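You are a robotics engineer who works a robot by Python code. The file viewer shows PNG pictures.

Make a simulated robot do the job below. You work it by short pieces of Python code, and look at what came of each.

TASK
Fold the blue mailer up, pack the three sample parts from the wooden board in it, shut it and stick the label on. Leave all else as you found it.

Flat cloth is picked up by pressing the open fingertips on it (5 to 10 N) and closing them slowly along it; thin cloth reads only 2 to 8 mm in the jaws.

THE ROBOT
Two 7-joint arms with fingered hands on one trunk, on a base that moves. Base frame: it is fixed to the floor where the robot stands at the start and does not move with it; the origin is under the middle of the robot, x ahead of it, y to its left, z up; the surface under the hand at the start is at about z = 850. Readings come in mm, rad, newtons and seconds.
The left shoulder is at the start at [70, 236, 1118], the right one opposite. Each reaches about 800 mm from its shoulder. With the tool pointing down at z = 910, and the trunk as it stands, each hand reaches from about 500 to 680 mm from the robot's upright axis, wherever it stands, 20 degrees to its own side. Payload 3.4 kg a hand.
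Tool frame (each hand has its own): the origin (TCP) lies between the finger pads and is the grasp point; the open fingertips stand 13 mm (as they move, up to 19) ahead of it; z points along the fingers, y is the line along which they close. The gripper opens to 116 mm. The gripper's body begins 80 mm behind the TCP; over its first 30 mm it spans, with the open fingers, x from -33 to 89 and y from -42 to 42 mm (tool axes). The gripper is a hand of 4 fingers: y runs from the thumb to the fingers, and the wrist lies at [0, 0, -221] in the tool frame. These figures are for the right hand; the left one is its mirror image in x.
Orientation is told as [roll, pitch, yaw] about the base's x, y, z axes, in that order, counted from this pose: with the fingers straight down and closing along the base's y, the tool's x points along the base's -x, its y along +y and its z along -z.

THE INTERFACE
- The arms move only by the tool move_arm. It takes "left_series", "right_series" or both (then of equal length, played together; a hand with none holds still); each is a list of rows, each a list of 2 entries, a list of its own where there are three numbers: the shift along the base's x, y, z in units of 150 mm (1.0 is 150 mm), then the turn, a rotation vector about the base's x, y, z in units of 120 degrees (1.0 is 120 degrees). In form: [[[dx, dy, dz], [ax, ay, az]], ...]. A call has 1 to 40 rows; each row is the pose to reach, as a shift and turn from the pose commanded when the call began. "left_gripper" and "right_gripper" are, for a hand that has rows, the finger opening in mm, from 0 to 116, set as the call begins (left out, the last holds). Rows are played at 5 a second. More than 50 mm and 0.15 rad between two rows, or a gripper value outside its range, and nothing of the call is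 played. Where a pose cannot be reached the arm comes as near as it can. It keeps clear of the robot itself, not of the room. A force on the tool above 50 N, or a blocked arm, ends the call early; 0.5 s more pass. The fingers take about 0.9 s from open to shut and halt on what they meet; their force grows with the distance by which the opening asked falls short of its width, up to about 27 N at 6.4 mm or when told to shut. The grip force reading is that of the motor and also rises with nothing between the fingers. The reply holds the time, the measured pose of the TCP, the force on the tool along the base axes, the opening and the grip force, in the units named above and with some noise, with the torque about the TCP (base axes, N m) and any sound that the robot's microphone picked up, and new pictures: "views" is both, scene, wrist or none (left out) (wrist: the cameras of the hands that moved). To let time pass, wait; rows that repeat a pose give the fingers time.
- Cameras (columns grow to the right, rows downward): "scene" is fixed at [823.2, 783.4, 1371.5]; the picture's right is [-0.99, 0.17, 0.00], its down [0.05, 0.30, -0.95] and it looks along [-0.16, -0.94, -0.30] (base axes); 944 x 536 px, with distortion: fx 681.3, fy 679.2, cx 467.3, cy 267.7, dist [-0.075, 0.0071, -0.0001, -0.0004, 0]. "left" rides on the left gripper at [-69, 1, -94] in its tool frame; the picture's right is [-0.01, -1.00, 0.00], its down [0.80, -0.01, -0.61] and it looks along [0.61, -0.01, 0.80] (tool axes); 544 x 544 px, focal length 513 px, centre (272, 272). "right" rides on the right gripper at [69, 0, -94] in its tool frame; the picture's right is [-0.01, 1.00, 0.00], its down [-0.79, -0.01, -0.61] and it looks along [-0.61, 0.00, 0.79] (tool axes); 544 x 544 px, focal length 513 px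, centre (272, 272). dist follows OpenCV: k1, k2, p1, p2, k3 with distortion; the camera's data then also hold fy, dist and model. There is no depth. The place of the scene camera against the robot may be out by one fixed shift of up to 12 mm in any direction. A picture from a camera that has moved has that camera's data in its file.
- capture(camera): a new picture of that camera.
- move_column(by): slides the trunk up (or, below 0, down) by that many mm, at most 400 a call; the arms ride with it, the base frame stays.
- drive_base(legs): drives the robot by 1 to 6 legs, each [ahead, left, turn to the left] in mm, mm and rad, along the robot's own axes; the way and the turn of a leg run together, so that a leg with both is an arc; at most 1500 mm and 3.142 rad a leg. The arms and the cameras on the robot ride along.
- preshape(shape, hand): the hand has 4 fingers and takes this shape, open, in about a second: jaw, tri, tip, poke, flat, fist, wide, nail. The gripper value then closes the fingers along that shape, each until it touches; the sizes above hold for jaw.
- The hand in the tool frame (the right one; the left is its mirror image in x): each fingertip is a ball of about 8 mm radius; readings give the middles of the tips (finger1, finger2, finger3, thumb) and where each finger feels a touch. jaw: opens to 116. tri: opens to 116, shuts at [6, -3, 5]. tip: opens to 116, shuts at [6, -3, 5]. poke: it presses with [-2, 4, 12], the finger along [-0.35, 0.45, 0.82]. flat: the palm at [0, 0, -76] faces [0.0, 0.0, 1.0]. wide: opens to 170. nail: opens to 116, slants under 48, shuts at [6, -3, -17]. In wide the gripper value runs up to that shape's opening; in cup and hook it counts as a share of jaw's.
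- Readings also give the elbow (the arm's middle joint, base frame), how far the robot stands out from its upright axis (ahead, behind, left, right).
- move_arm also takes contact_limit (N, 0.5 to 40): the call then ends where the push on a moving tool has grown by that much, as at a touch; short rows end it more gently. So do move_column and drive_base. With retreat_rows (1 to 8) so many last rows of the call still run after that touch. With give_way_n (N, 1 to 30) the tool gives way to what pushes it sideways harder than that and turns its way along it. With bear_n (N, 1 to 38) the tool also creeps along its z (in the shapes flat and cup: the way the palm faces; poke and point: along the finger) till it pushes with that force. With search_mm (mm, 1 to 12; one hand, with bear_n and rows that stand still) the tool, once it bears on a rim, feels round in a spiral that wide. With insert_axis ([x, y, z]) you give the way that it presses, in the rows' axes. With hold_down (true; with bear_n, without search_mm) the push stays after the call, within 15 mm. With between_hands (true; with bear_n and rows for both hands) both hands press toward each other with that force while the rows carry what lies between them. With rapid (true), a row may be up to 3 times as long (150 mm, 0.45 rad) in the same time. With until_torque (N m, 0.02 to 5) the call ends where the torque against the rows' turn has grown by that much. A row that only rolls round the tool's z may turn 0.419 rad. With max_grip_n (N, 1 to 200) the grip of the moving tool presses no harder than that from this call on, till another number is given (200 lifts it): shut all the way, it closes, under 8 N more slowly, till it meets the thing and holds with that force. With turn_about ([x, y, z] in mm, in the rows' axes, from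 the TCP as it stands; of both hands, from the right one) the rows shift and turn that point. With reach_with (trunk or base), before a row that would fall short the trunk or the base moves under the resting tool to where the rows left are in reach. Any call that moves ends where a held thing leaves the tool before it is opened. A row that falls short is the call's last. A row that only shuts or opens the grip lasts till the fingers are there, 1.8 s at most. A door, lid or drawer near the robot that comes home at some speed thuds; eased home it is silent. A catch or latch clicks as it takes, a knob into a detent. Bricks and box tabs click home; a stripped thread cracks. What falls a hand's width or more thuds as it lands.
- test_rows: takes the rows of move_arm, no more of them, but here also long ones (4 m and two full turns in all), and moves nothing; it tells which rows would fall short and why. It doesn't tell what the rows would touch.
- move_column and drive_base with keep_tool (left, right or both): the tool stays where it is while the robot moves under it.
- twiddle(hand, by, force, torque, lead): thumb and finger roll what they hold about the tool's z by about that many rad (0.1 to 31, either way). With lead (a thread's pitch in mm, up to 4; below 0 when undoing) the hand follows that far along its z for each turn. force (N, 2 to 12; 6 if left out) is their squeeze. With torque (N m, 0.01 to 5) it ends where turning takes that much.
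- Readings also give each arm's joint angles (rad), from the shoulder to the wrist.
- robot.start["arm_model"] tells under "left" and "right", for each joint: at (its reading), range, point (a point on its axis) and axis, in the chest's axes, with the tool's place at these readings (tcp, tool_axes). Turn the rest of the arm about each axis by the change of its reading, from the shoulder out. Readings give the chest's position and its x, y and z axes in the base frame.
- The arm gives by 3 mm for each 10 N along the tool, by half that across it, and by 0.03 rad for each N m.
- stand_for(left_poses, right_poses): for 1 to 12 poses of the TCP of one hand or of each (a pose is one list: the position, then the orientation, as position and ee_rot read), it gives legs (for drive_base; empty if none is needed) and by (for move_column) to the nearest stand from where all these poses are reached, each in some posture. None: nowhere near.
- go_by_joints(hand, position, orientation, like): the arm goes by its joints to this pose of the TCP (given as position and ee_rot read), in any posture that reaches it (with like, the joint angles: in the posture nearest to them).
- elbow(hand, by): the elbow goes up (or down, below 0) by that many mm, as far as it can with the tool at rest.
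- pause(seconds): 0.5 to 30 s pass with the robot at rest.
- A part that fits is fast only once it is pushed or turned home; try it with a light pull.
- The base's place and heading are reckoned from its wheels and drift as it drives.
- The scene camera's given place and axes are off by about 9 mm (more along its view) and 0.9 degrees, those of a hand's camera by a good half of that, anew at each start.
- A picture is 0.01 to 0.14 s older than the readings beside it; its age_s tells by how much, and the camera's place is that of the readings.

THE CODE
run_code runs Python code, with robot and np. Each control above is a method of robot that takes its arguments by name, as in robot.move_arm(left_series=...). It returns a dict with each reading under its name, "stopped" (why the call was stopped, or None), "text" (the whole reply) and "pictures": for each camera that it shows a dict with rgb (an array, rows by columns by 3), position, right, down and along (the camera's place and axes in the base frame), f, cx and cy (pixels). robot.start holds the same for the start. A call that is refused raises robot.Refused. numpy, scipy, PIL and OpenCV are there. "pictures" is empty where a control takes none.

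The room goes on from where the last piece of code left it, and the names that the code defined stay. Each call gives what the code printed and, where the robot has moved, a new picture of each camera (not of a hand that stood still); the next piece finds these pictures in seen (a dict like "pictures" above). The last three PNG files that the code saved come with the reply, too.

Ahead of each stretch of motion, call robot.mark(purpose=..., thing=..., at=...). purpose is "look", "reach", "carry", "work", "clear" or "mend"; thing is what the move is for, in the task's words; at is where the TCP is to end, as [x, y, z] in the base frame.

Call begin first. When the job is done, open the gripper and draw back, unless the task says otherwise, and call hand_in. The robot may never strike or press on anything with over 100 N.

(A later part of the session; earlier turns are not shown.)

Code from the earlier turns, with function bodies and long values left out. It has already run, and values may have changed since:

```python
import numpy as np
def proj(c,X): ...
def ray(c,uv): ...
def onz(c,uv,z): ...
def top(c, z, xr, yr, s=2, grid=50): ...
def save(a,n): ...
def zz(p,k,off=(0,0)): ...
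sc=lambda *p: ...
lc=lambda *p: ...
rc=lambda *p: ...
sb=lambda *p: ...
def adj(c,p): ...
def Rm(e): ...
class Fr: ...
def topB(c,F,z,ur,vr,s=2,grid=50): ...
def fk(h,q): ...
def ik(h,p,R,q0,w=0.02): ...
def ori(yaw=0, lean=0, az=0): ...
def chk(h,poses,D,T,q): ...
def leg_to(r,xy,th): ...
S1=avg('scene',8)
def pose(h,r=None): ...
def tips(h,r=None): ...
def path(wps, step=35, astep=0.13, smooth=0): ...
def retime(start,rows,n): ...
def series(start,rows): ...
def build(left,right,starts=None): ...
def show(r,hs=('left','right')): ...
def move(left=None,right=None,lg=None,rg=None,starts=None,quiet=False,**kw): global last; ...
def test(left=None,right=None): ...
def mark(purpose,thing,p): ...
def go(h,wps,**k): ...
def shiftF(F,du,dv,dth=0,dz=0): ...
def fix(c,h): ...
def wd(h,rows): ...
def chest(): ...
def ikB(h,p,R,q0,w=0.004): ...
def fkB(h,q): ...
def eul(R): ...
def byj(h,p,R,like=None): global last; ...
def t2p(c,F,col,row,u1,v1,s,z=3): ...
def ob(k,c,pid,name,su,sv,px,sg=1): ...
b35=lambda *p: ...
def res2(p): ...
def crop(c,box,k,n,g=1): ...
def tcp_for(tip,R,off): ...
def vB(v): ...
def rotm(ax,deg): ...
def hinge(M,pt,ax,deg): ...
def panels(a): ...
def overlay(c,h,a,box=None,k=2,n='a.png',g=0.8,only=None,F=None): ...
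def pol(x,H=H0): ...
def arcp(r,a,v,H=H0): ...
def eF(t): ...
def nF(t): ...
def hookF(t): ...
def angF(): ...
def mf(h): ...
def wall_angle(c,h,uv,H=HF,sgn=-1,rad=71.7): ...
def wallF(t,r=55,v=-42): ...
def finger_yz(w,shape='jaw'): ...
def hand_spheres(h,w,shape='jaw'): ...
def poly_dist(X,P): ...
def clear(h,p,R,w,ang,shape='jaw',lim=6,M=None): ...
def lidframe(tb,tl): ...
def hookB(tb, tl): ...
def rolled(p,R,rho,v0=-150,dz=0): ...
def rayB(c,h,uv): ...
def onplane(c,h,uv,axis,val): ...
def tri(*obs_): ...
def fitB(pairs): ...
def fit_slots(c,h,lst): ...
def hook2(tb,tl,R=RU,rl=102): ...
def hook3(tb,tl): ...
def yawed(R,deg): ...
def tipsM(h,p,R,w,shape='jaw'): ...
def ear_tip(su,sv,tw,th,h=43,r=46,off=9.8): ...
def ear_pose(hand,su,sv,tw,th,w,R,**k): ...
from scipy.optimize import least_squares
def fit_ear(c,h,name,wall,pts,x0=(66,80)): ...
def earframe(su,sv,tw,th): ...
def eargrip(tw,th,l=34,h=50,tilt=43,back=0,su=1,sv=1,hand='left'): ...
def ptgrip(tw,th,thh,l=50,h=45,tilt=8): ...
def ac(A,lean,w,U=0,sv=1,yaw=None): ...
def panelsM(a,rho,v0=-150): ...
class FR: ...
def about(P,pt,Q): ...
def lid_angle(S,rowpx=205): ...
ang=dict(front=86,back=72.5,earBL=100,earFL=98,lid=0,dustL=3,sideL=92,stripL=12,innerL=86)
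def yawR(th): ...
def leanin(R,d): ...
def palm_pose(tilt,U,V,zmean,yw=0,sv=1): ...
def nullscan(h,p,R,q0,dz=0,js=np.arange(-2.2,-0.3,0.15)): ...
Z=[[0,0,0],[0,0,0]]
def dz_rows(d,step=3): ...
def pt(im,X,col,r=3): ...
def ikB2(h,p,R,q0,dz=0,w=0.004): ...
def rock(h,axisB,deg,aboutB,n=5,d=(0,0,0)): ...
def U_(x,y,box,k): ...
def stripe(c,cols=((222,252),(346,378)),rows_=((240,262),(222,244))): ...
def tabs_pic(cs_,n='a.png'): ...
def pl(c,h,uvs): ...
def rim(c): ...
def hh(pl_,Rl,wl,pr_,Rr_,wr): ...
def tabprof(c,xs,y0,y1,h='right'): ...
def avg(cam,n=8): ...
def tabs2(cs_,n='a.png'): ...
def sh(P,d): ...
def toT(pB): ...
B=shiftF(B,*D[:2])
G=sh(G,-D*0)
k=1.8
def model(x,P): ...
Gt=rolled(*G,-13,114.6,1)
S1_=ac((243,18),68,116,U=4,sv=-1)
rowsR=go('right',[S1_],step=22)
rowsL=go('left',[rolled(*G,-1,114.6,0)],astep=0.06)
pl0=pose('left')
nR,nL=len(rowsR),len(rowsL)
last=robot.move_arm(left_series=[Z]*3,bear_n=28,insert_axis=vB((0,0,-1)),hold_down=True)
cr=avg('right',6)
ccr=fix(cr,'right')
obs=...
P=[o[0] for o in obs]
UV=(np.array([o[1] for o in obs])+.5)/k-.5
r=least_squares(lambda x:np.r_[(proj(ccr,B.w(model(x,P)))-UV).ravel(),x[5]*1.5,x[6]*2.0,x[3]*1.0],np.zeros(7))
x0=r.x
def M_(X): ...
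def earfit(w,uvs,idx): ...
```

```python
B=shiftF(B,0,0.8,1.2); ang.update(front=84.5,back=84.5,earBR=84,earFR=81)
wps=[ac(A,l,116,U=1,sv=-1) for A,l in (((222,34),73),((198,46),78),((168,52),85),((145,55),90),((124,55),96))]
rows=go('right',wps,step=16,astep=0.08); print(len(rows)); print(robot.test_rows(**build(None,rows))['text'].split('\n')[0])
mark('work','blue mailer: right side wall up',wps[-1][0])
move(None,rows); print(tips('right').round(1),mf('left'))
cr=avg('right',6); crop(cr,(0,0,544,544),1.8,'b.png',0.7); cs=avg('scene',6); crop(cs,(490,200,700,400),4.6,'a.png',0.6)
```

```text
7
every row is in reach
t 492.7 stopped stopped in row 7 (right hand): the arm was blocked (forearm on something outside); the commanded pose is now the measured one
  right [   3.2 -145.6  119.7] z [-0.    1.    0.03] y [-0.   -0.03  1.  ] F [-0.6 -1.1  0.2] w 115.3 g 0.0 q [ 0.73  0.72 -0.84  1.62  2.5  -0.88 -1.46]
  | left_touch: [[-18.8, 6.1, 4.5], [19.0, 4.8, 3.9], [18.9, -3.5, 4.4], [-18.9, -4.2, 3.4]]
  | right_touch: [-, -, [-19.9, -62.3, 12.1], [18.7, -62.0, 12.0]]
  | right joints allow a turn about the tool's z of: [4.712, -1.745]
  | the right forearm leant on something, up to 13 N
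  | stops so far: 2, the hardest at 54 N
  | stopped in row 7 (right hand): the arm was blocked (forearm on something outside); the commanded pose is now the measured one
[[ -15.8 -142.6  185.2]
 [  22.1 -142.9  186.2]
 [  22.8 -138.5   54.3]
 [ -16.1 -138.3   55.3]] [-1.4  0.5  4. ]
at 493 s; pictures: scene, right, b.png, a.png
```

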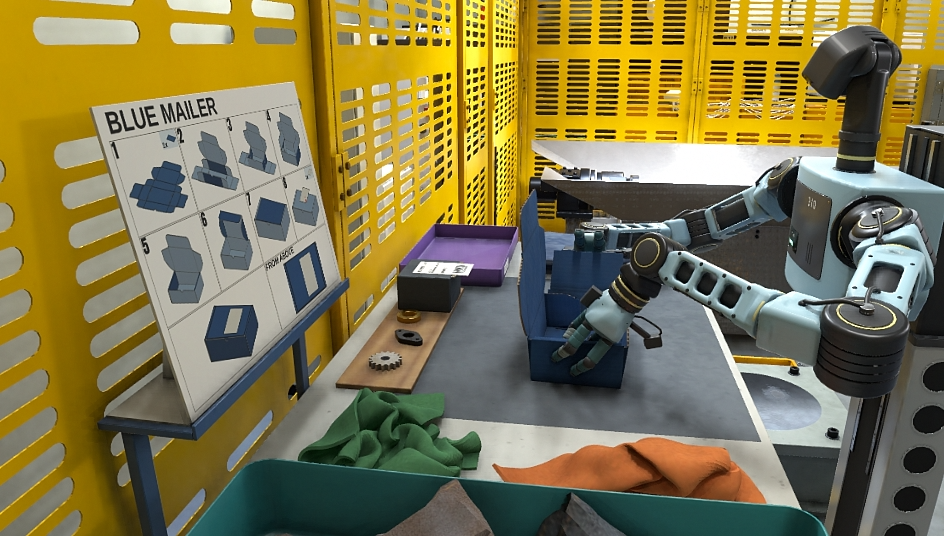

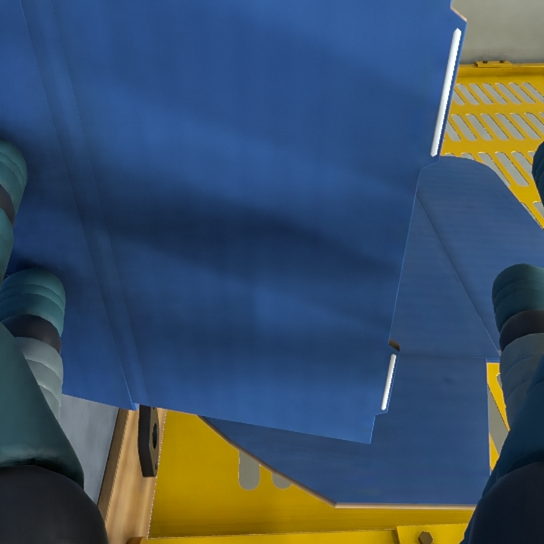

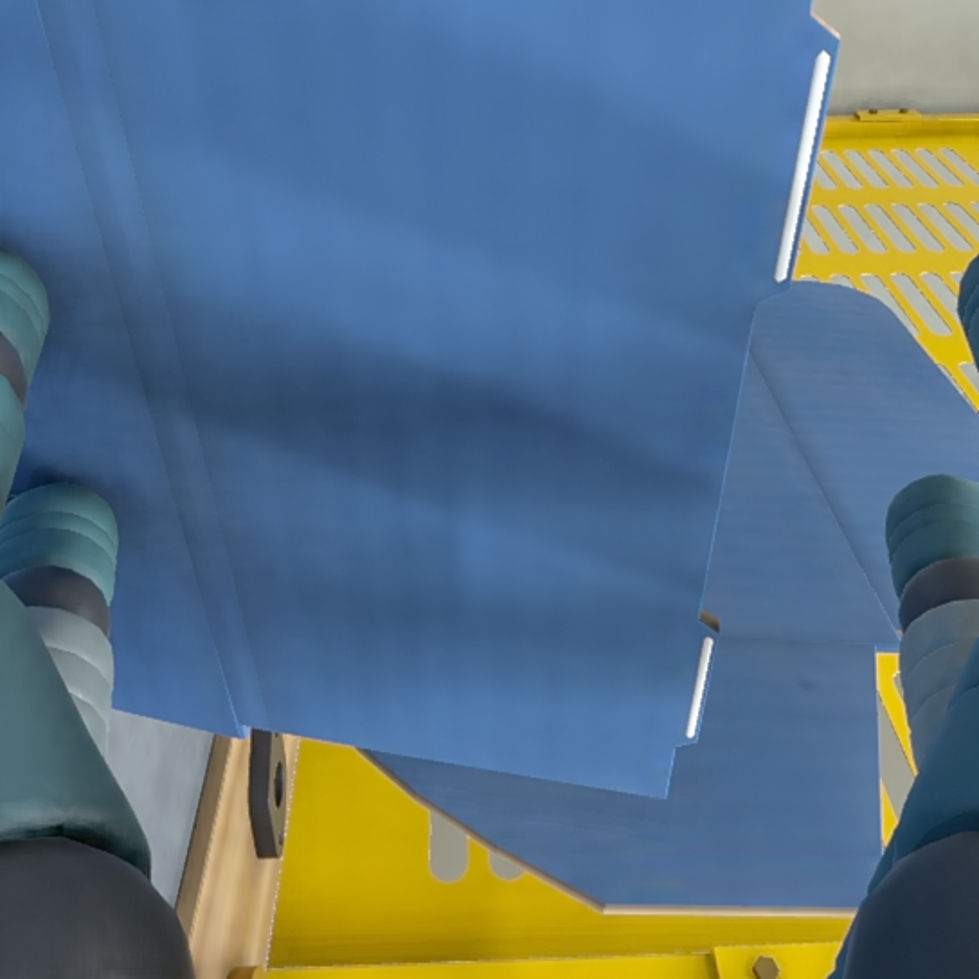

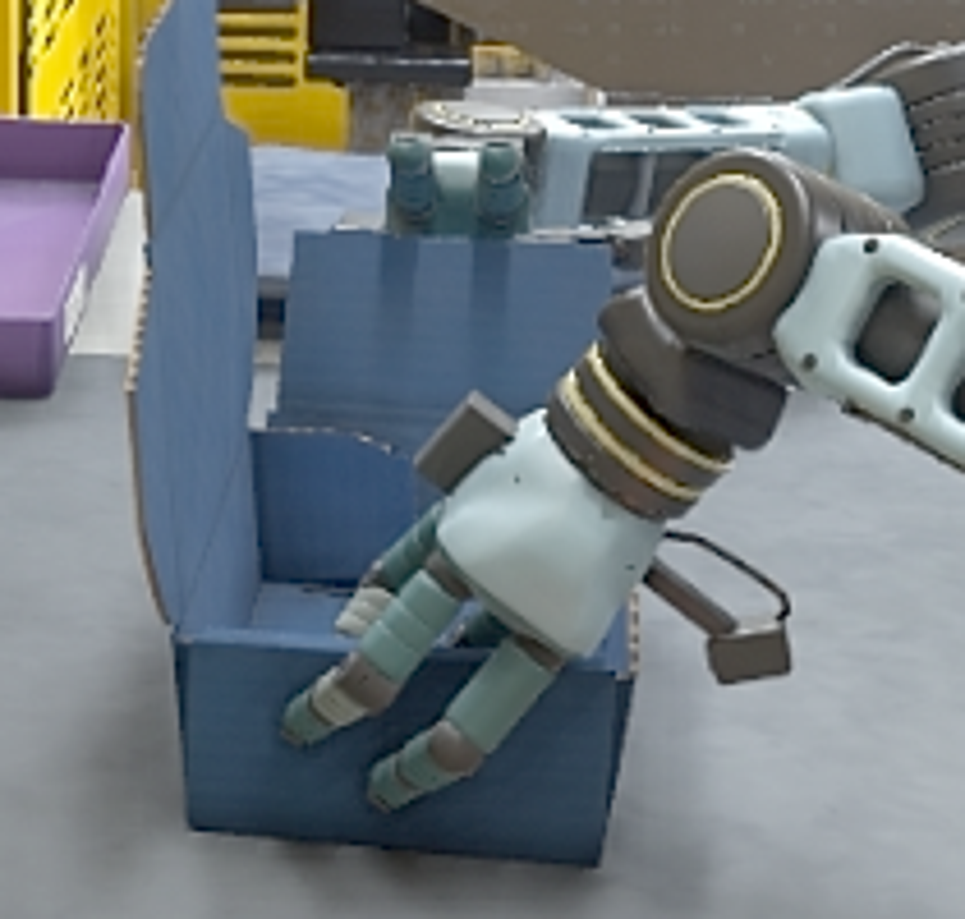

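```python
print(last['text'])
print('elbow T',toT(B.b(last['right_elbow'])), 'wrist',toT(pose('right')[0]-221*pose('right')[1][:,2]))
cs=avg('scene',16); crop(cs,(500,150,820,320),3.5,'a.png',0.7); crop(S1,(500,150,820,320),3.5,'b.png',0.7)
```

```text
time: 492.7
left_position: [504.7, -163.2, 892.8]
left_ee_rot: [0.027, 0.626, 2.728]
left_contact_force: [-1.1, 1.0, 4.0]
left_torque: [-0.11, 0.03, 0.02]
left_width: 7.2
left_grip_force: 27.1
left_shape: wide
left_fingertips: [[-19.2, 9.5, 3.9], [19.0, 10.3, 3.3], [18.8, -9.1, 4.0], [-18.9, -7.7, 2.9]]
left_touch: [[-18.8, 6.1, 4.5], [19.0, 4.8, 3.9], [18.9, -3.5, 4.4], [-18.9, -4.2, 3.4]]
left_joint angles: [1.049, 1.154, -1.087, 2.133, -2.204, 1.246, 2.461]
left_elbow: [266.1, 175.3, 1044.2]
right_position: [395.1, -394.3, 970.0]
right_ee_rot: [1.597, -0.003, -0.4]
right_contact_force: [-1.0, -0.8, 0.2]
right_torque: [-0.09, 0.08, 0.0]
right_width: 115.3
right_grip_force: 0.0
right_shape: jaw
right_fingertips: [[18.8, 65.5, 4.7], [-19.1, 66.4, 4.3], [-19.5, -65.6, 5.3], [19.4, -64.5, 5.6]]
right_touch: [-, -, [-19.9, -62.3, 12.1], [18.7, -62.0, 12.0]]
right_joint angles: [0.73, 0.723, -0.843, 1.618, 2.498, -0.878, -1.463]
right_elbow: [10.6, -663.3, 946.8]
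right joints allow a turn about the tool's z of: [4.712, -1.745]
the right forearm leant on something, up to 13 N
trunk travel left (down, up): [-607.0, 333.0]
robot x, y, heading: [-71.6, -211.5, -0.34]
stands out: [561.0, 263.0, 547.0, 478.0]
chest position: [-71.7, -209.1, 1100.7]
chest axes: [[0.942, -0.3356, -0.0018], [0.3356, 0.942, -0.0001], [0.0017, -0.0006, 1.0]]
stops so far: 2, the hardest at 54 N
stopped in row 7 (right hand): the arm was blocked (forearm on something outside); the commanded pose is now the measured one
elbow T [-151.84665969 -403.43034101   96.5       ] wrist [ 106.85983589 -240.78015547  113.90967697]
at 493 s; pictures: a.png, b.png
```

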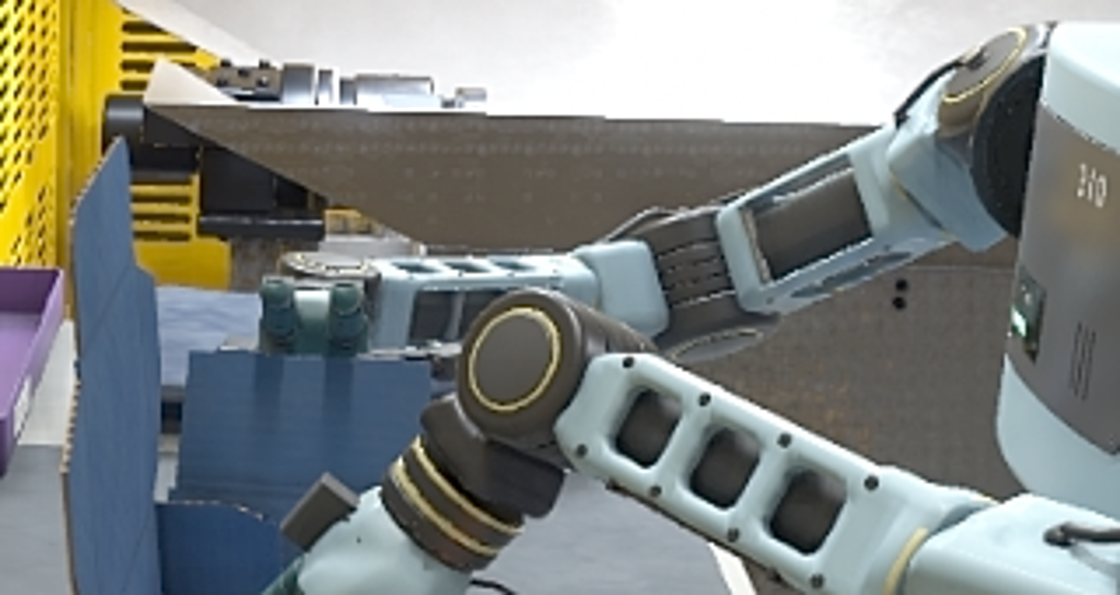

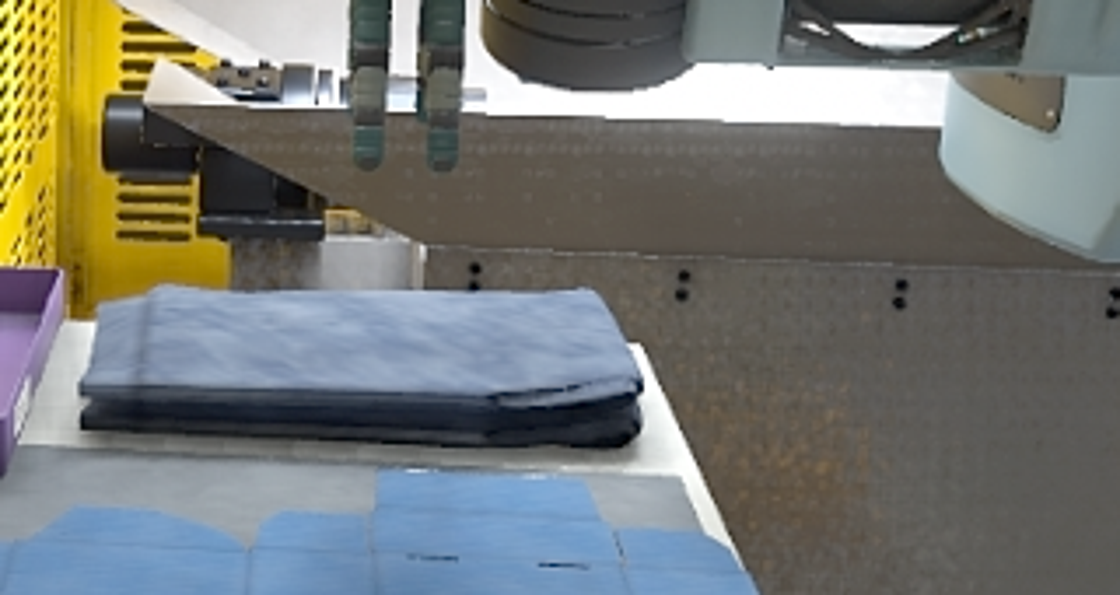

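```python
mark('mend','right elbow off the towels',pose('right')[0])
last=robot.elbow(hand='right',by=110); show(last); print('elbow T',toT(B.b(last['right_elbow'])))
cs=avg('scene',16); crop(cs,(500,150,820,320),3.5,'a.png',0.7)
```

```text
t 493.9 stopped None
  left [ 13.2 110.2  42.6] z [ 0.58 -0.03 -0.81] y [-0.03 -1.    0.02] F [-1.6  1.4  4.4] w 7.2 g 26.8 q [ 1.05  1.15 -1.09  2.13 -2.2   1.24  2.46]
  right [   3.3 -145.5  120.5] z [-0.    1.    0.03] y [-0.   -0.03  1.  ] F [-0.6 -0.6  0.3] w 115.3 g 0.1 q [ 0.97  0.83 -1.19  1.62  2.84 -0.79 -1.69]
  | left_touch: [[-18.4, 5.8, 3.7], [19.9, 5.2, 4.2], [18.7, -4.1, 4.1], [-18.6, -3.6, 3.1]]
  | right_touch: [-, -, [-19.2, -64.2, 10.7], [18.7, -64.4, 12.1]]
  | right hand out of reach, approached as far as the arm can: row 1
  | stops so far: 2, the hardest at 54 N
elbow T [-137.82737761 -425.27501382  144.5       ]
at 494 s; pictures: scene, a.png
```

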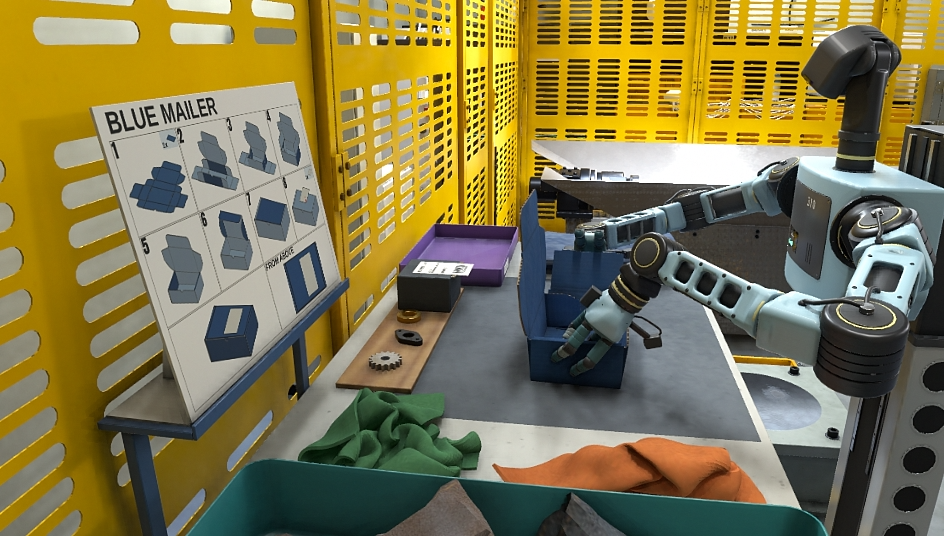

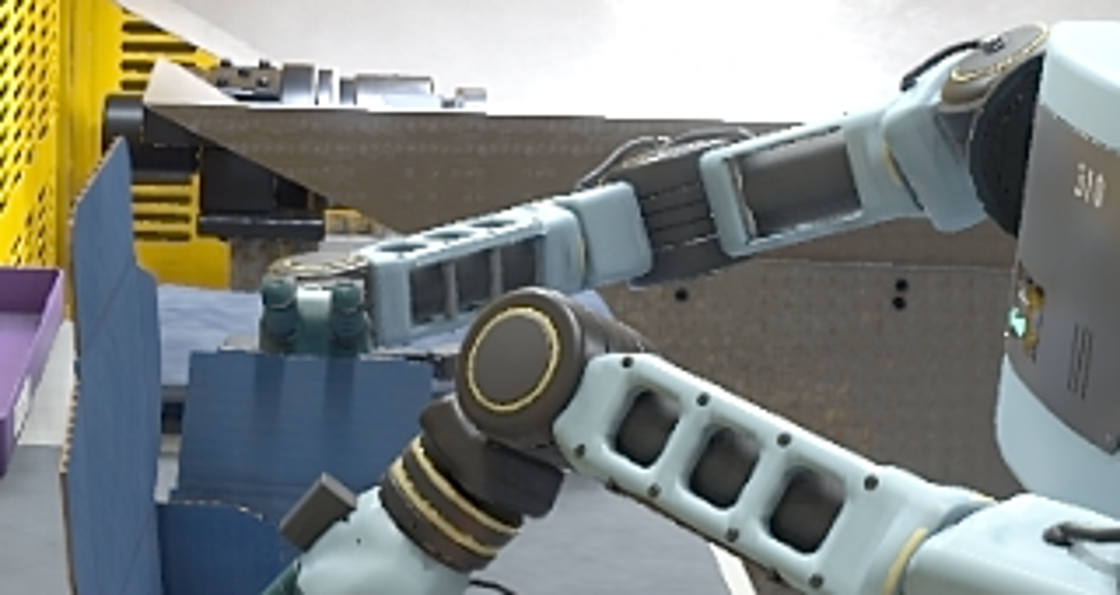

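```python
last=robot.move_column(by=100,keep_tool='both'); show(last); print('elbow T',toT(B.b(last['right_elbow'])))
P=ac((124,55),91.5,116,U=1,sv=-1); P2=ac((124,54),88,48,U=1,sv=-1)
t=robot.test_rows(**build(None,go('right',[P,P2],step=10))); print(t['text'])
```

```text
t 496.0 stopped None
  left [ 13.5 110.3  42.5] z [ 0.59 -0.04 -0.81] y [-0.03 -1.    0.02] F [-0.5  0.9  5.2] w 7.2 g 26.8 q [ 0.88  1.11 -1.2   2.04 -2.44  1.04  2.54]
  right [   3.  -145.9  119.1] z [-0.    1.    0.03] y [-0.   -0.03  1.  ] F [ 0.1 -1.8  0. ] w 115.3 g 0.0 q [ 0.82  0.71 -1.21  1.39  2.86 -0.9  -1.92]
  | left_touch: [[-18.7, 6.8, 3.8], [18.9, 4.7, 4.2], [19.2, -3.6, 3.7], [-18.8, -4.3, 2.8]]
  | right_touch: [-, -, [-19.1, -64.2, 12.2], [18.7, -64.5, 12.1]]
  | stops so far: 2, the hardest at 54 N
elbow T [-140.81701259 -396.27583999  203.5       ]
every row is in reach
right fingertips at the last pose, as now bent (base frame): [[386.0, -363.0, 1003.0], [420.0, -379.0, 1003.0], [418.0, -383.0, 871.0], [384.0, -367.0, 871.0]]
at 496 s; pictures: scene
```

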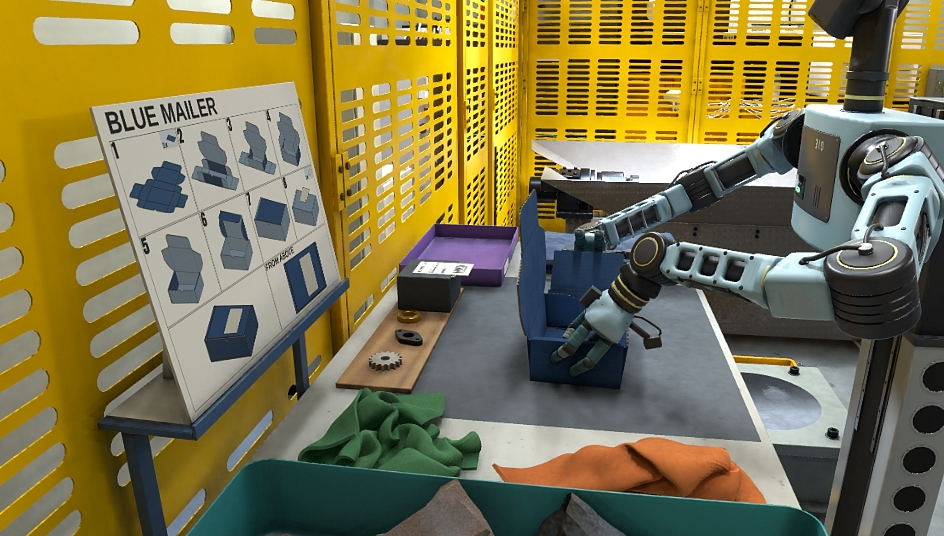

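```python
mark('work','blue mailer: right side wall up',P[0])
last=robot.move_arm(left_series=[Z]*2,bear_n=20,insert_axis=vB((0,0,-1)),hold_down=True)
move(None,go('right',[P],step=8)); print(tips('right').round(1),mf('left'),'elbow T',toT(B.b(last['right_elbow'])))
cr=avg('right',6); cs=avg('scene',6); crop(cs,(490,200,700,400),4.6,'a.png',0.6)
overlay(cr,'right',dict(ang,sideR=88.5),None,1.8,'b.png',only=('sideR','stripR','innerR'))
```

```text
t 497.8 stopped None
  right [  -0.2 -130.7  121.8] z [-0.    1.    0.03] y [-0.   -0.03  1.  ] F [ 2.  -1.9 -0.2] w 115.0 g 0.0 q [ 0.77  0.66 -1.13  1.4   2.76 -0.88 -1.86]
  | left_still pressing with: 20
  | left_touch: [[-19.5, 5.3, 2.7], [18.4, 4.8, 3.9], [19.2, -3.7, 3.9], [-17.7, -3.6, 3.1]]
  | right_touch: [-, -, [-19.0, -67.0, 11.8], [17.6, -65.8, 11.9]]
  | right joints allow a turn about the tool's z of: [4.887, -1.396]
  | stops so far: 2, the hardest at 54 N
[[ -19.4 -127.8  187.3]
 [  18.5 -128.1  188.4]
 [  19.2 -123.4   56.6]
 [ -18.4 -124.8   55.4]] [ 1.4  3.2 20.4] elbow T [-144.99830699 -385.23968228  190.1       ]
at 498 s; pictures: scene, right, a.png, b.png
```

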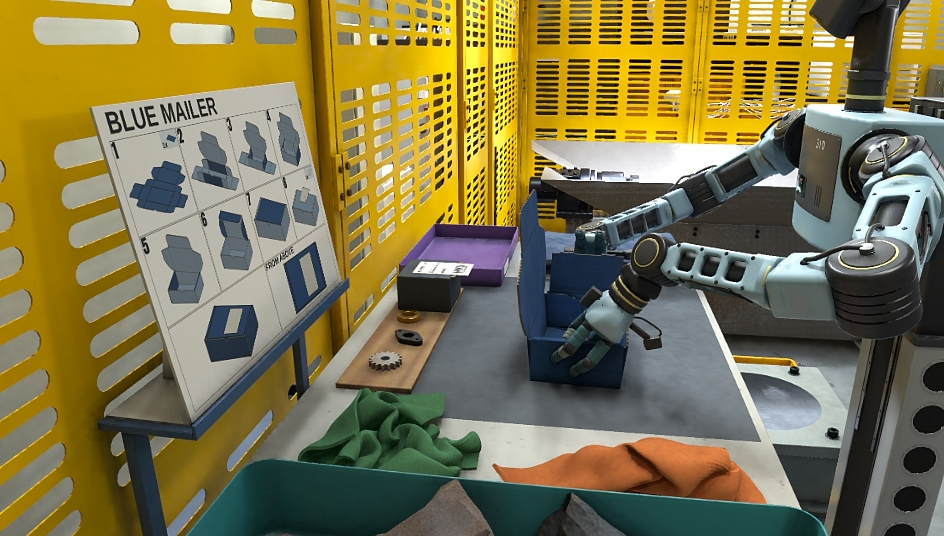

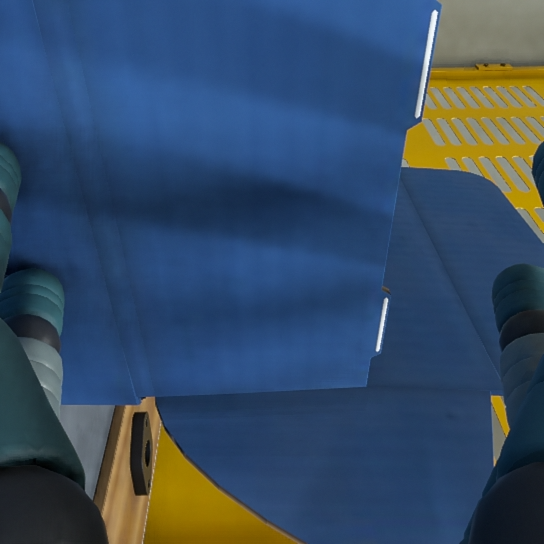

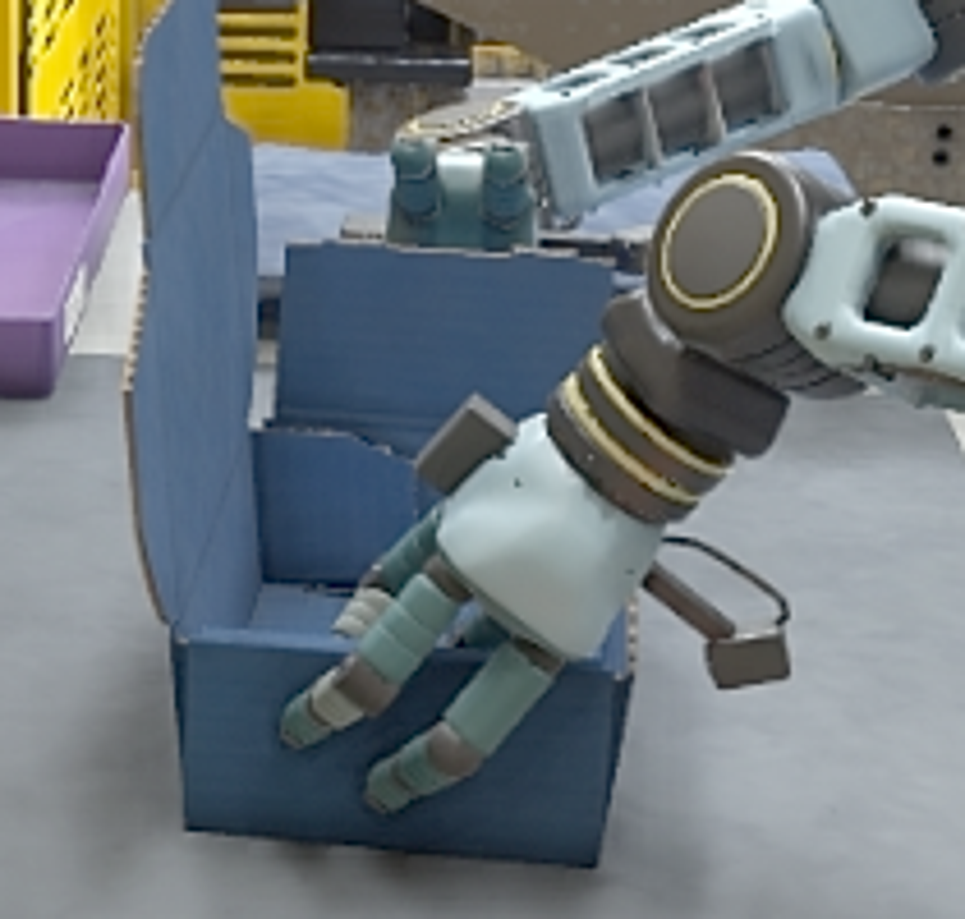

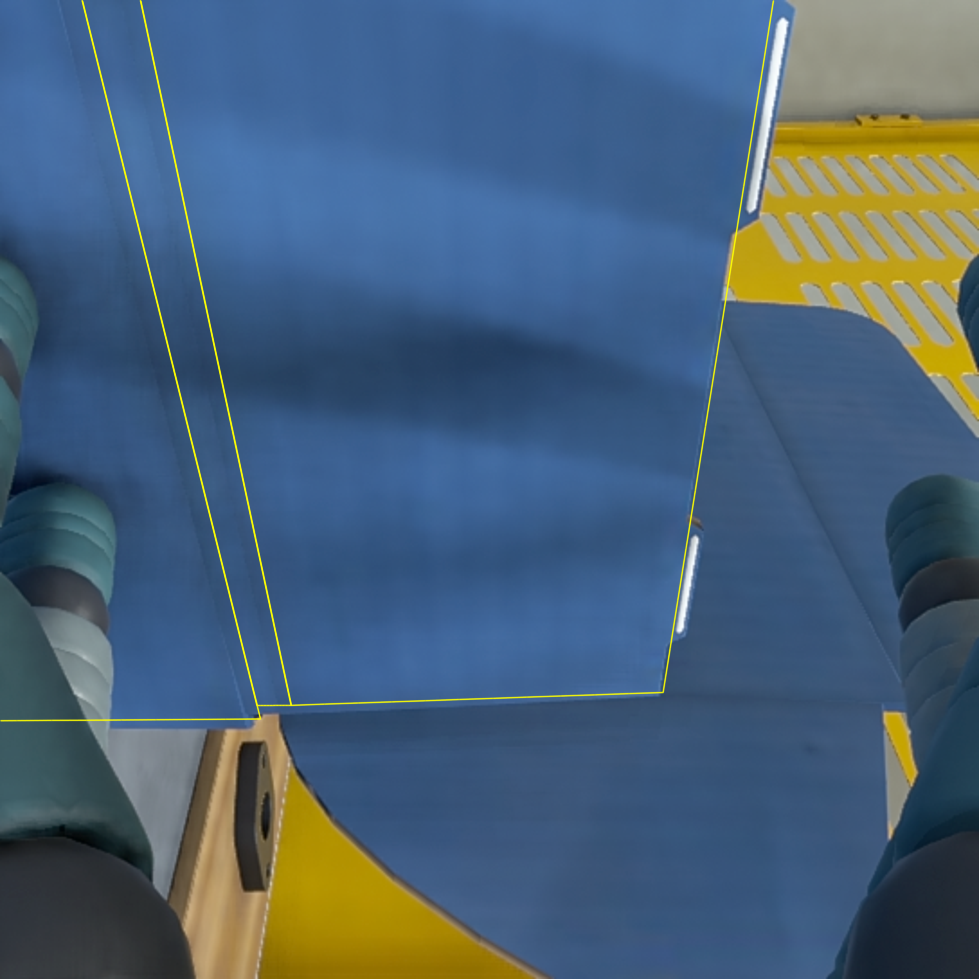

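```python
Pm=ac((124,55),90.5,82,U=1,sv=-1); P2=ac((124,54),87,48,U=1,sv=-1)
mark('work','blue mailer: roll the right inner wall over',P2[0])
move(None,[Pm,P2,P2,P2],rg=48,max_grip_n=12); print(tips('right').round(1),last['right_fingertips'],'elbow T',toT(B.b(last['right_elbow'])))
cr=avg('right',6); cs=avg('scene',6); crop(cs,(490,200,700,400),4.6,'a.png',0.6)
```

```text
t 499.1 stopped None
  right [   2.9 -127.6   85.9] z [ 0.    1.   -0.05] y [0.   0.05 1.  ] F [ 0.5 -0.7  1.2] w 52.7 g 8.1 q [ 0.71  0.61 -1.07  1.34  2.6  -0.89 -1.8 ]
  | left_mean force: [2.11, 1.48, 19.9]
  | left_still pressing with: 20
  | left_touch: [[-18.8, 5.9, 3.8], [18.9, 5.1, 4.6], [18.7, -3.7, 4.0], [-17.9, -3.9, 3.1]]
  | right_mean force: [-0.6, -1.37, -0.33]
  | right_touch: [-, -, -, [22.6, -37.6, 13.4]]
  | right joints allow a turn about the tool's z of: [4.887, -1.396]
  | stops so far: 2, the hardest at 54 N
[[ -16.  -121.4  120.8]
 [  21.8 -121.1  120.5]
 [  22.1 -124.9   51.2]
 [ -15.3 -124.3   51.1]] [[19.0, 35.1, 4.4], [-18.8, 34.9, 4.8], [-19.3, -34.5, 4.5], [18.1, -34.6, 5.0]] elbow T [-147.20765847 -374.66335181  177.5       ]
at 499 s; pictures: scene, right, a.png
```

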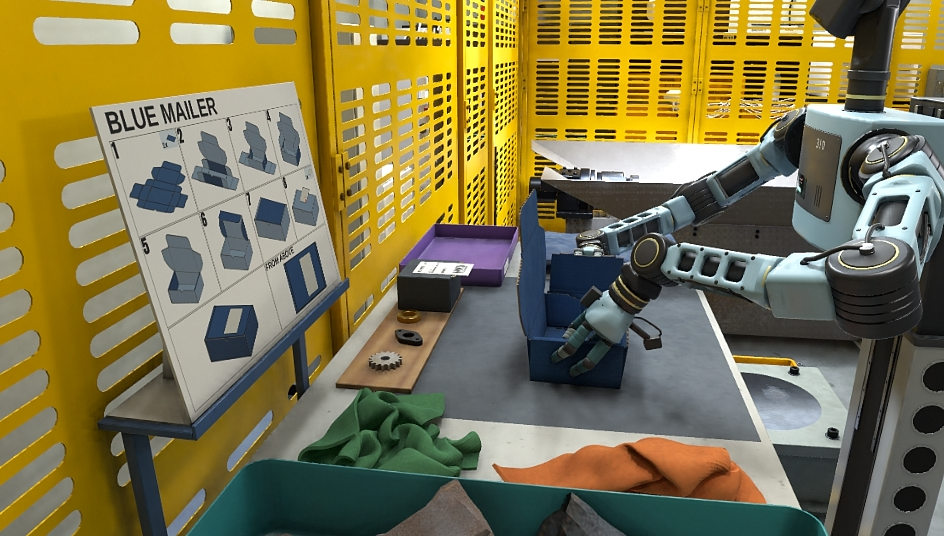

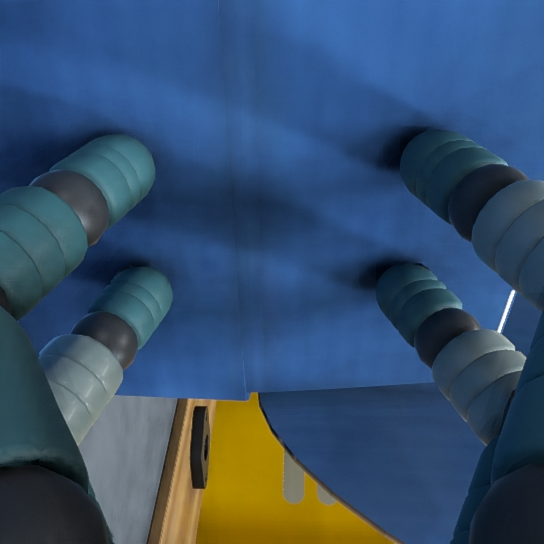

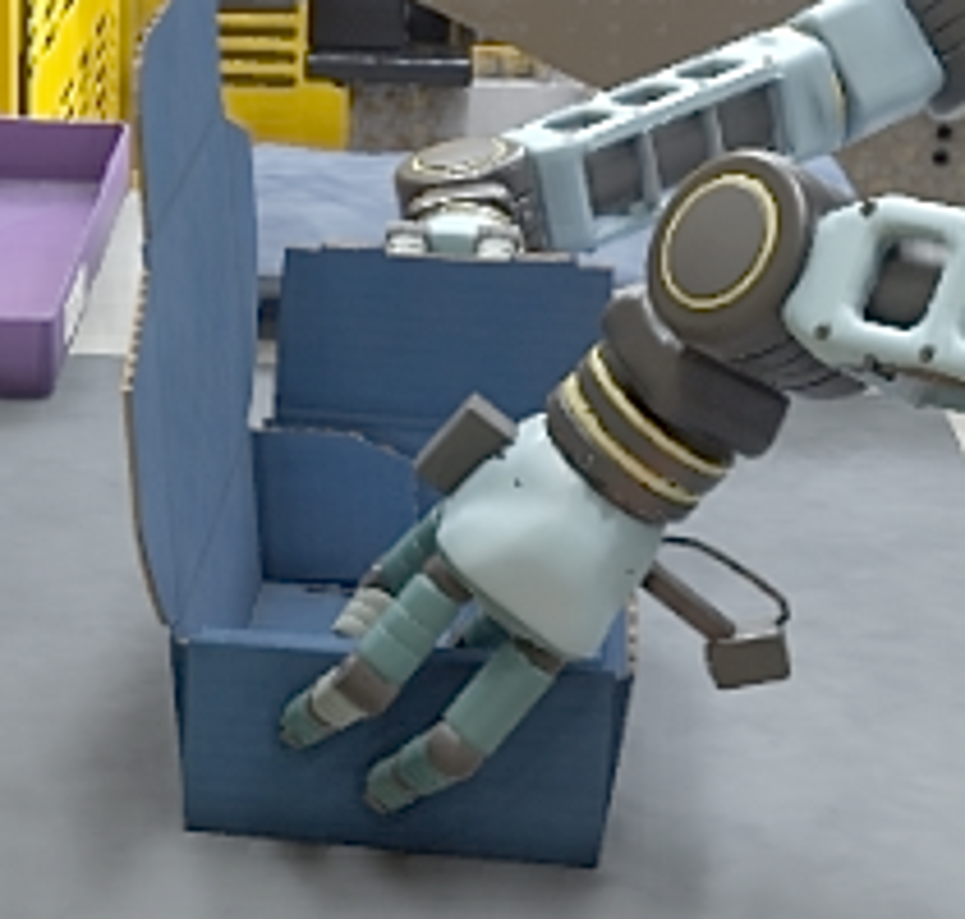

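```python
def rp(lean,tilt,Ul,Vl,zl,w=48,yw=0):
    R=rotm((1,0,0),lean)@ori(yw,tilt,180); return np.array([Ul,Vl,zl])-R@np.array([19,-(w/2+8),5.]),R
wps=[rp(64,0,-17,-125,53),rp(44,4,-14,-125.5,54),rp(22,18,-6,-125.5,55),rp(8,36,4,-125.5,57),rp(0,52,10,-125.5,59.5)]
rows=go('right',wps,step=12,astep=0.12,smooth=1); print(len(rows))
Pc=rp(0,52,10,-120,59.5,0); 
print(robot.test_rows(**build(None,rows+[Pc,sh(Pc,(0,0,-22))]))['text'].split('\n')[0])
q=last['right_joint angles']
for P in rows[::2]+[rows[-1]]:
    q,e=ikB('right',*P,q); t_=tipsM('right',*P,48)
    print(P[0].round(),q.round(2),t_[[0,1]].round().tolist(),{k_:v for k_,v in clear('right',*P,48,dict(ang,sideR=89,stripR=50,innerR=130),lim=5).items() if 'sideR' not in k_},hh(*pose('left'),6,*P,48)[0])
print(clear('right',*sh(Pc,(0,0,-6)),4,dict(ang,sideR=89,stripR=80,innerR=100),lim=10))
```

```text
17
every row is in reach
[   3. -124.   85.] [ 0.79  0.64 -1.14  1.38  2.52 -0.83 -1.68] [[-16.0, -114.0, 116.0], [22.0, -114.0, 116.0]] {'tht/earFR': -3.6, 'f3t/earBR': 0.3, 'thl/earFR': 3.0, 'tht/innerR': 4.8, 'f3t/innerR': 4.9} 166.8
[   2. -117.   84.] [ 0.98  0.68 -1.32  1.49  2.3  -0.73 -1.38] [[-17.0, -101.0, 112.0], [21.0, -101.0, 112.0]] {'tht/earFR': -3.0, 'f3t/earBR': 0.7, 'thl/earFR': 3.8} 152.9
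[   3. -112.   83.] [ 1.2   0.68 -1.51  1.58  2.04 -0.67 -1.01] [[-16.0, -89.0, 105.0], [22.0, -90.0, 106.0]] {'tht/earFR': -2.8, 'f3t/earBR': 2.1, 'thl/earFR': 4.0} 141.0
[   5. -107.   80.] [ 1.38  0.61 -1.66  1.63  1.76 -0.7  -0.63] [[-13.0, -78.0, 97.0], [24.0, -81.0, 100.0]] {'tht/earFR': -2.8, 'thl/earFR': 3.5, 'f3t/earBR': 3.9} 129.7
[   8. -103.   79.] [ 1.49  0.53 -1.74  1.69  1.44 -0.78 -0.27] [[-10.0, -71.0, 88.0], [27.0, -75.0, 95.0]] {'tht/earFR': -3.0, 'thl/earFR': 2.5} 121.3
[  11. -100.   77.] [ 1.56  0.41 -1.8   1.71  1.21 -0.94 -0.01] [[-5.0, -66.0, 78.0], [31.0, -70.0, 90.0]] {'tht/earFR': -1.0, 'thl/earFR': 2.2} 114.3
[ 14. -97.  77.] [ 1.59  0.31 -1.87  1.74  0.98 -1.09  0.2 ] [[0.0, -63.0, 70.0], [33.0, -67.0, 89.0]] {'tht/earFR': 3.7, 'thl/earFR': 3.8, 'tht/earBR': 4.4} 105.4
[ 17. -95.  77.] [ 1.61  0.19 -1.94  1.75  0.79 -1.25  0.34] [[5.0, -62.0, 64.0], [34.0, -64.0, 89.0]] {'tht/earBR': 1.4} 96.3
[ 18. -94.  78.] [ 1.61  0.07 -2.03  1.73  0.62 -1.4   0.45] [[10.0, -62.0, 59.0], [33.0, -62.0, 89.0]] {'tht/earBR': 0.1, 'thl/earBR': 4.4} 90.2
[ 18. -94.  78.] [ 1.61  0.07 -2.03  1.73  0.62 -1.4   0.45] [[10.0, -62.0, 59.0], [33.0, -62.0, 89.0]] {'tht/earBR': 0.1, 'thl/earBR': 4.4} 90.2
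{'tht/earBR': -3.4, 'f1t/innerR': -2.0, 'tht/sideR': -0.4, 'f2t/stripR': 1.0, 'f2t/innerR': 1.1, 'thl/earBR': 2.1, 'f1t/sideR': 2.2, 'f1l/innerR': 2.4, 'f3t/sideR': 2.5, 'f3t/stripR': 2.7, 'thl/sideR': 3.8, 'tht/innerR': 3.8, 'f3t/earBR': 4.6, 'f2t/sideR': 5.1, 'f1t/earBR': 5.2, 'f3t/innerR': 5.2, 'f2l/stripR': 6.3, 'f2l/innerR': 6.5, 'f1l/sideR': 6.6, 'f2t/earBR': 7.1, 'thl/earFR': 7.2, 'f3l/sideR': 7.9, 'thl/innerR': 8.0, 'f3l/stripR': 8.1}
at 499 s; pictures: scene
```

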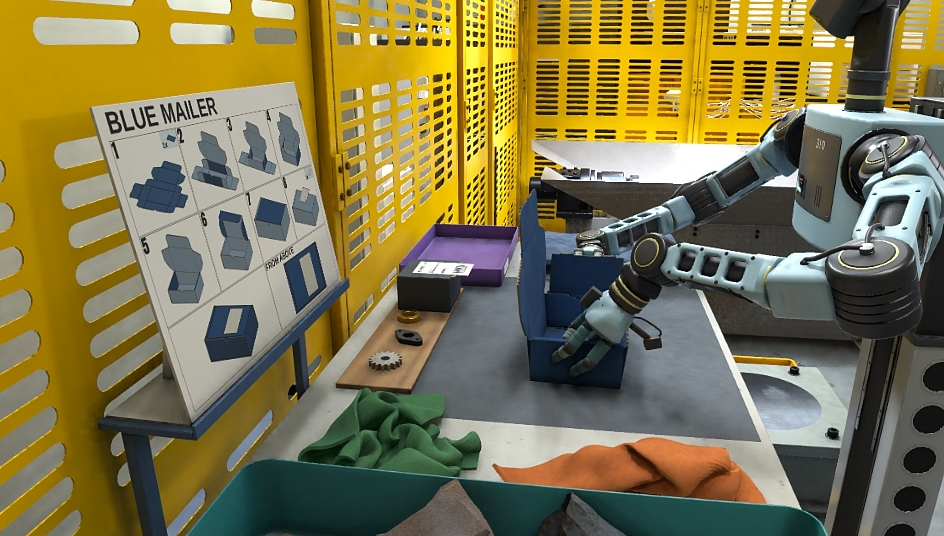

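```python
mark('work','blue mailer: roll the right inner wall over',rows[-1][0])
move(None,rows,contact_limit=8); print(tips('right').round(1),last['right_fingertips'],mf('left'))
cr=avg('right',6); cs=avg('scene',6); crop(cs,(490,200,700,400),4.6,'a.png',0.6); crop(cr,(0,0,544,544),1.8,'b.png',0.6)
```

```text
t 500.1 stopped stopped in row 3 (right hand): the held thing left the tool; the commanded pose is now the measured one
  right [   1.2 -124.6   86.4] z [ 0.    0.99 -0.17] y [0.   0.17 0.99] F [ 0.6 -1.4  0. ] w 51.4 g 0.0 q [ 0.76  0.64 -1.09  1.41  2.45 -0.83 -1.64]
  | left_still pressing with: 20
  | left_touch: [[-18.7, 6.3, 3.3], [19.7, 5.1, 3.8], [18.3, -3.9, 3.7], [-18.3, -3.9, 1.8]]
  | right_touch: [[19.8, 40.6, 13.6], -, -, -]
  | right joints allow a turn about the tool's z of: [4.887, -1.571]
  | stops so far: 2, the hardest at 54 N
  | stopped in row 3 (right hand): the held thing left the tool; the commanded pose is now the measured one
[[ -17.6 -113.8  121.6]
 [  19.9 -112.4  125.5]
 [  19.6 -126.3   55.4]
 [ -16.8 -124.6   54.1]] [[18.9, 36.5, 4.7], [-18.6, 40.6, 5.4], [-18.5, -30.8, 3.5], [17.9, -31.9, 5.4]] [ 1.1  1.1 19. ]
at 500 s; pictures: scene, right, a.png, b.png
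```

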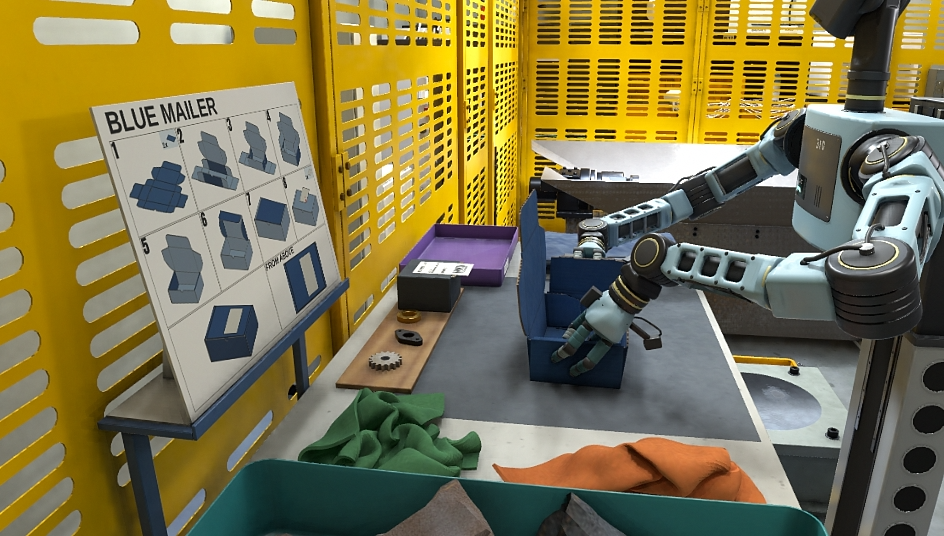

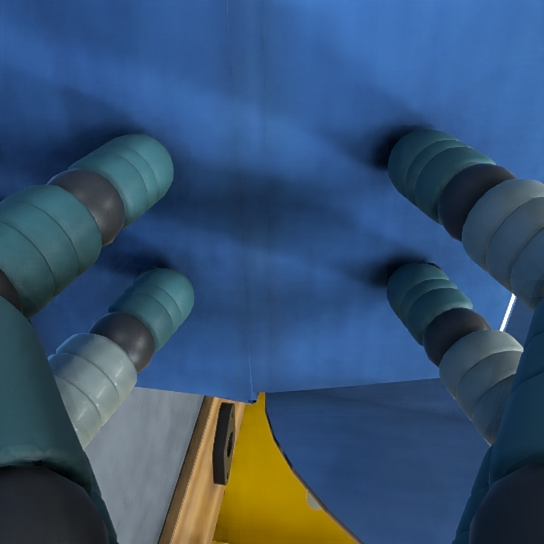

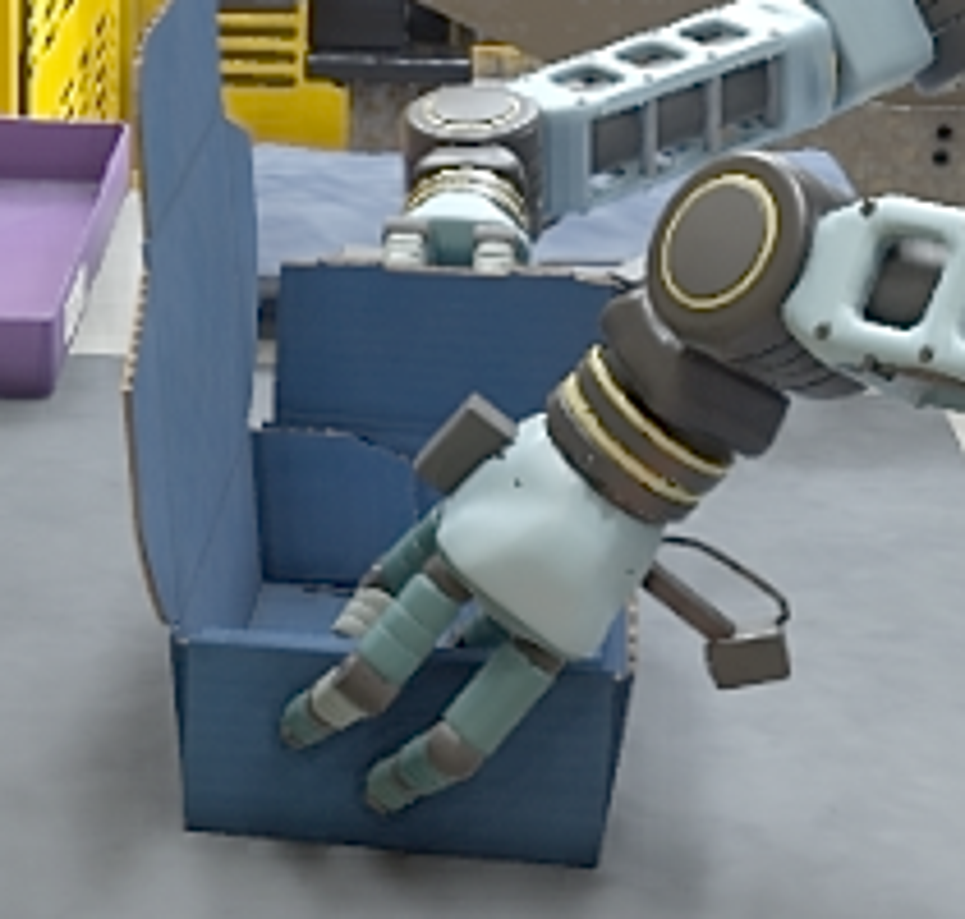

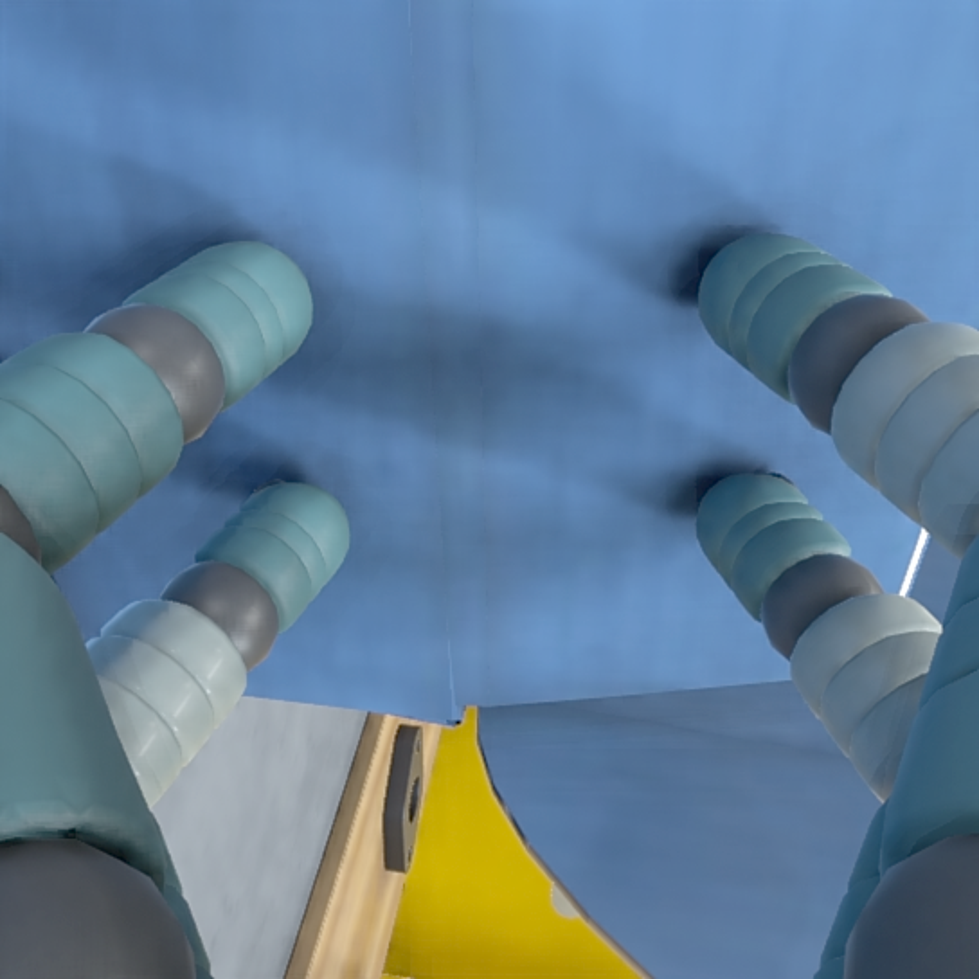

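```python
rows=go('right',wps,step=12,astep=0.12,smooth=1)
move(None,rows,contact_limit=8); print(tips('right').round(1),last['right_fingertips'],mf('left'))
cr=avg('right',6); cs=avg('scene',6); crop(cs,(490,200,700,400),4.6,'a.png',0.6); crop(cr,(0,0,544,544),1.8,'b.png',0.6)
```

```text
t 503.9 stopped None
  right [ 18.2 -91.4  77.8] z [ 0.79  0.01 -0.61] y [-0.    1.    0.01] F [-0.9  0.7  1.9] w 47.1 g 0.0 q [ 1.69  0.03 -2.1   1.74  0.68 -1.36  0.53]
  | left_still pressing with: 20
  | left_touch: [[-19.4, 6.8, 3.7], [18.3, 4.1, 4.3], [19.1, -3.5, 3.9], [-18.4, -4.1, 3.6]]
  | right_touch: [[23.1, 32.3, 11.1], -, -, -]
  | right joints allow a turn about the tool's z of: [3.665, -2.269]
  | stops so far: 2, the hardest at 54 N
[[  11.3  -59.9   59.9]
 [  33.5  -59.2   89.5]
 [  32.4 -122.3   89.9]
 [  11.5 -123.1   60. ]] [[18.6, 31.3, 5.8], [-18.3, 32.3, 5.2], [-18.5, -30.8, 3.5], [17.9, -31.9, 5.4]] [ 2.9 -0.4 18.9]
at 504 s; pictures: scene, right, a.png, b.png
```

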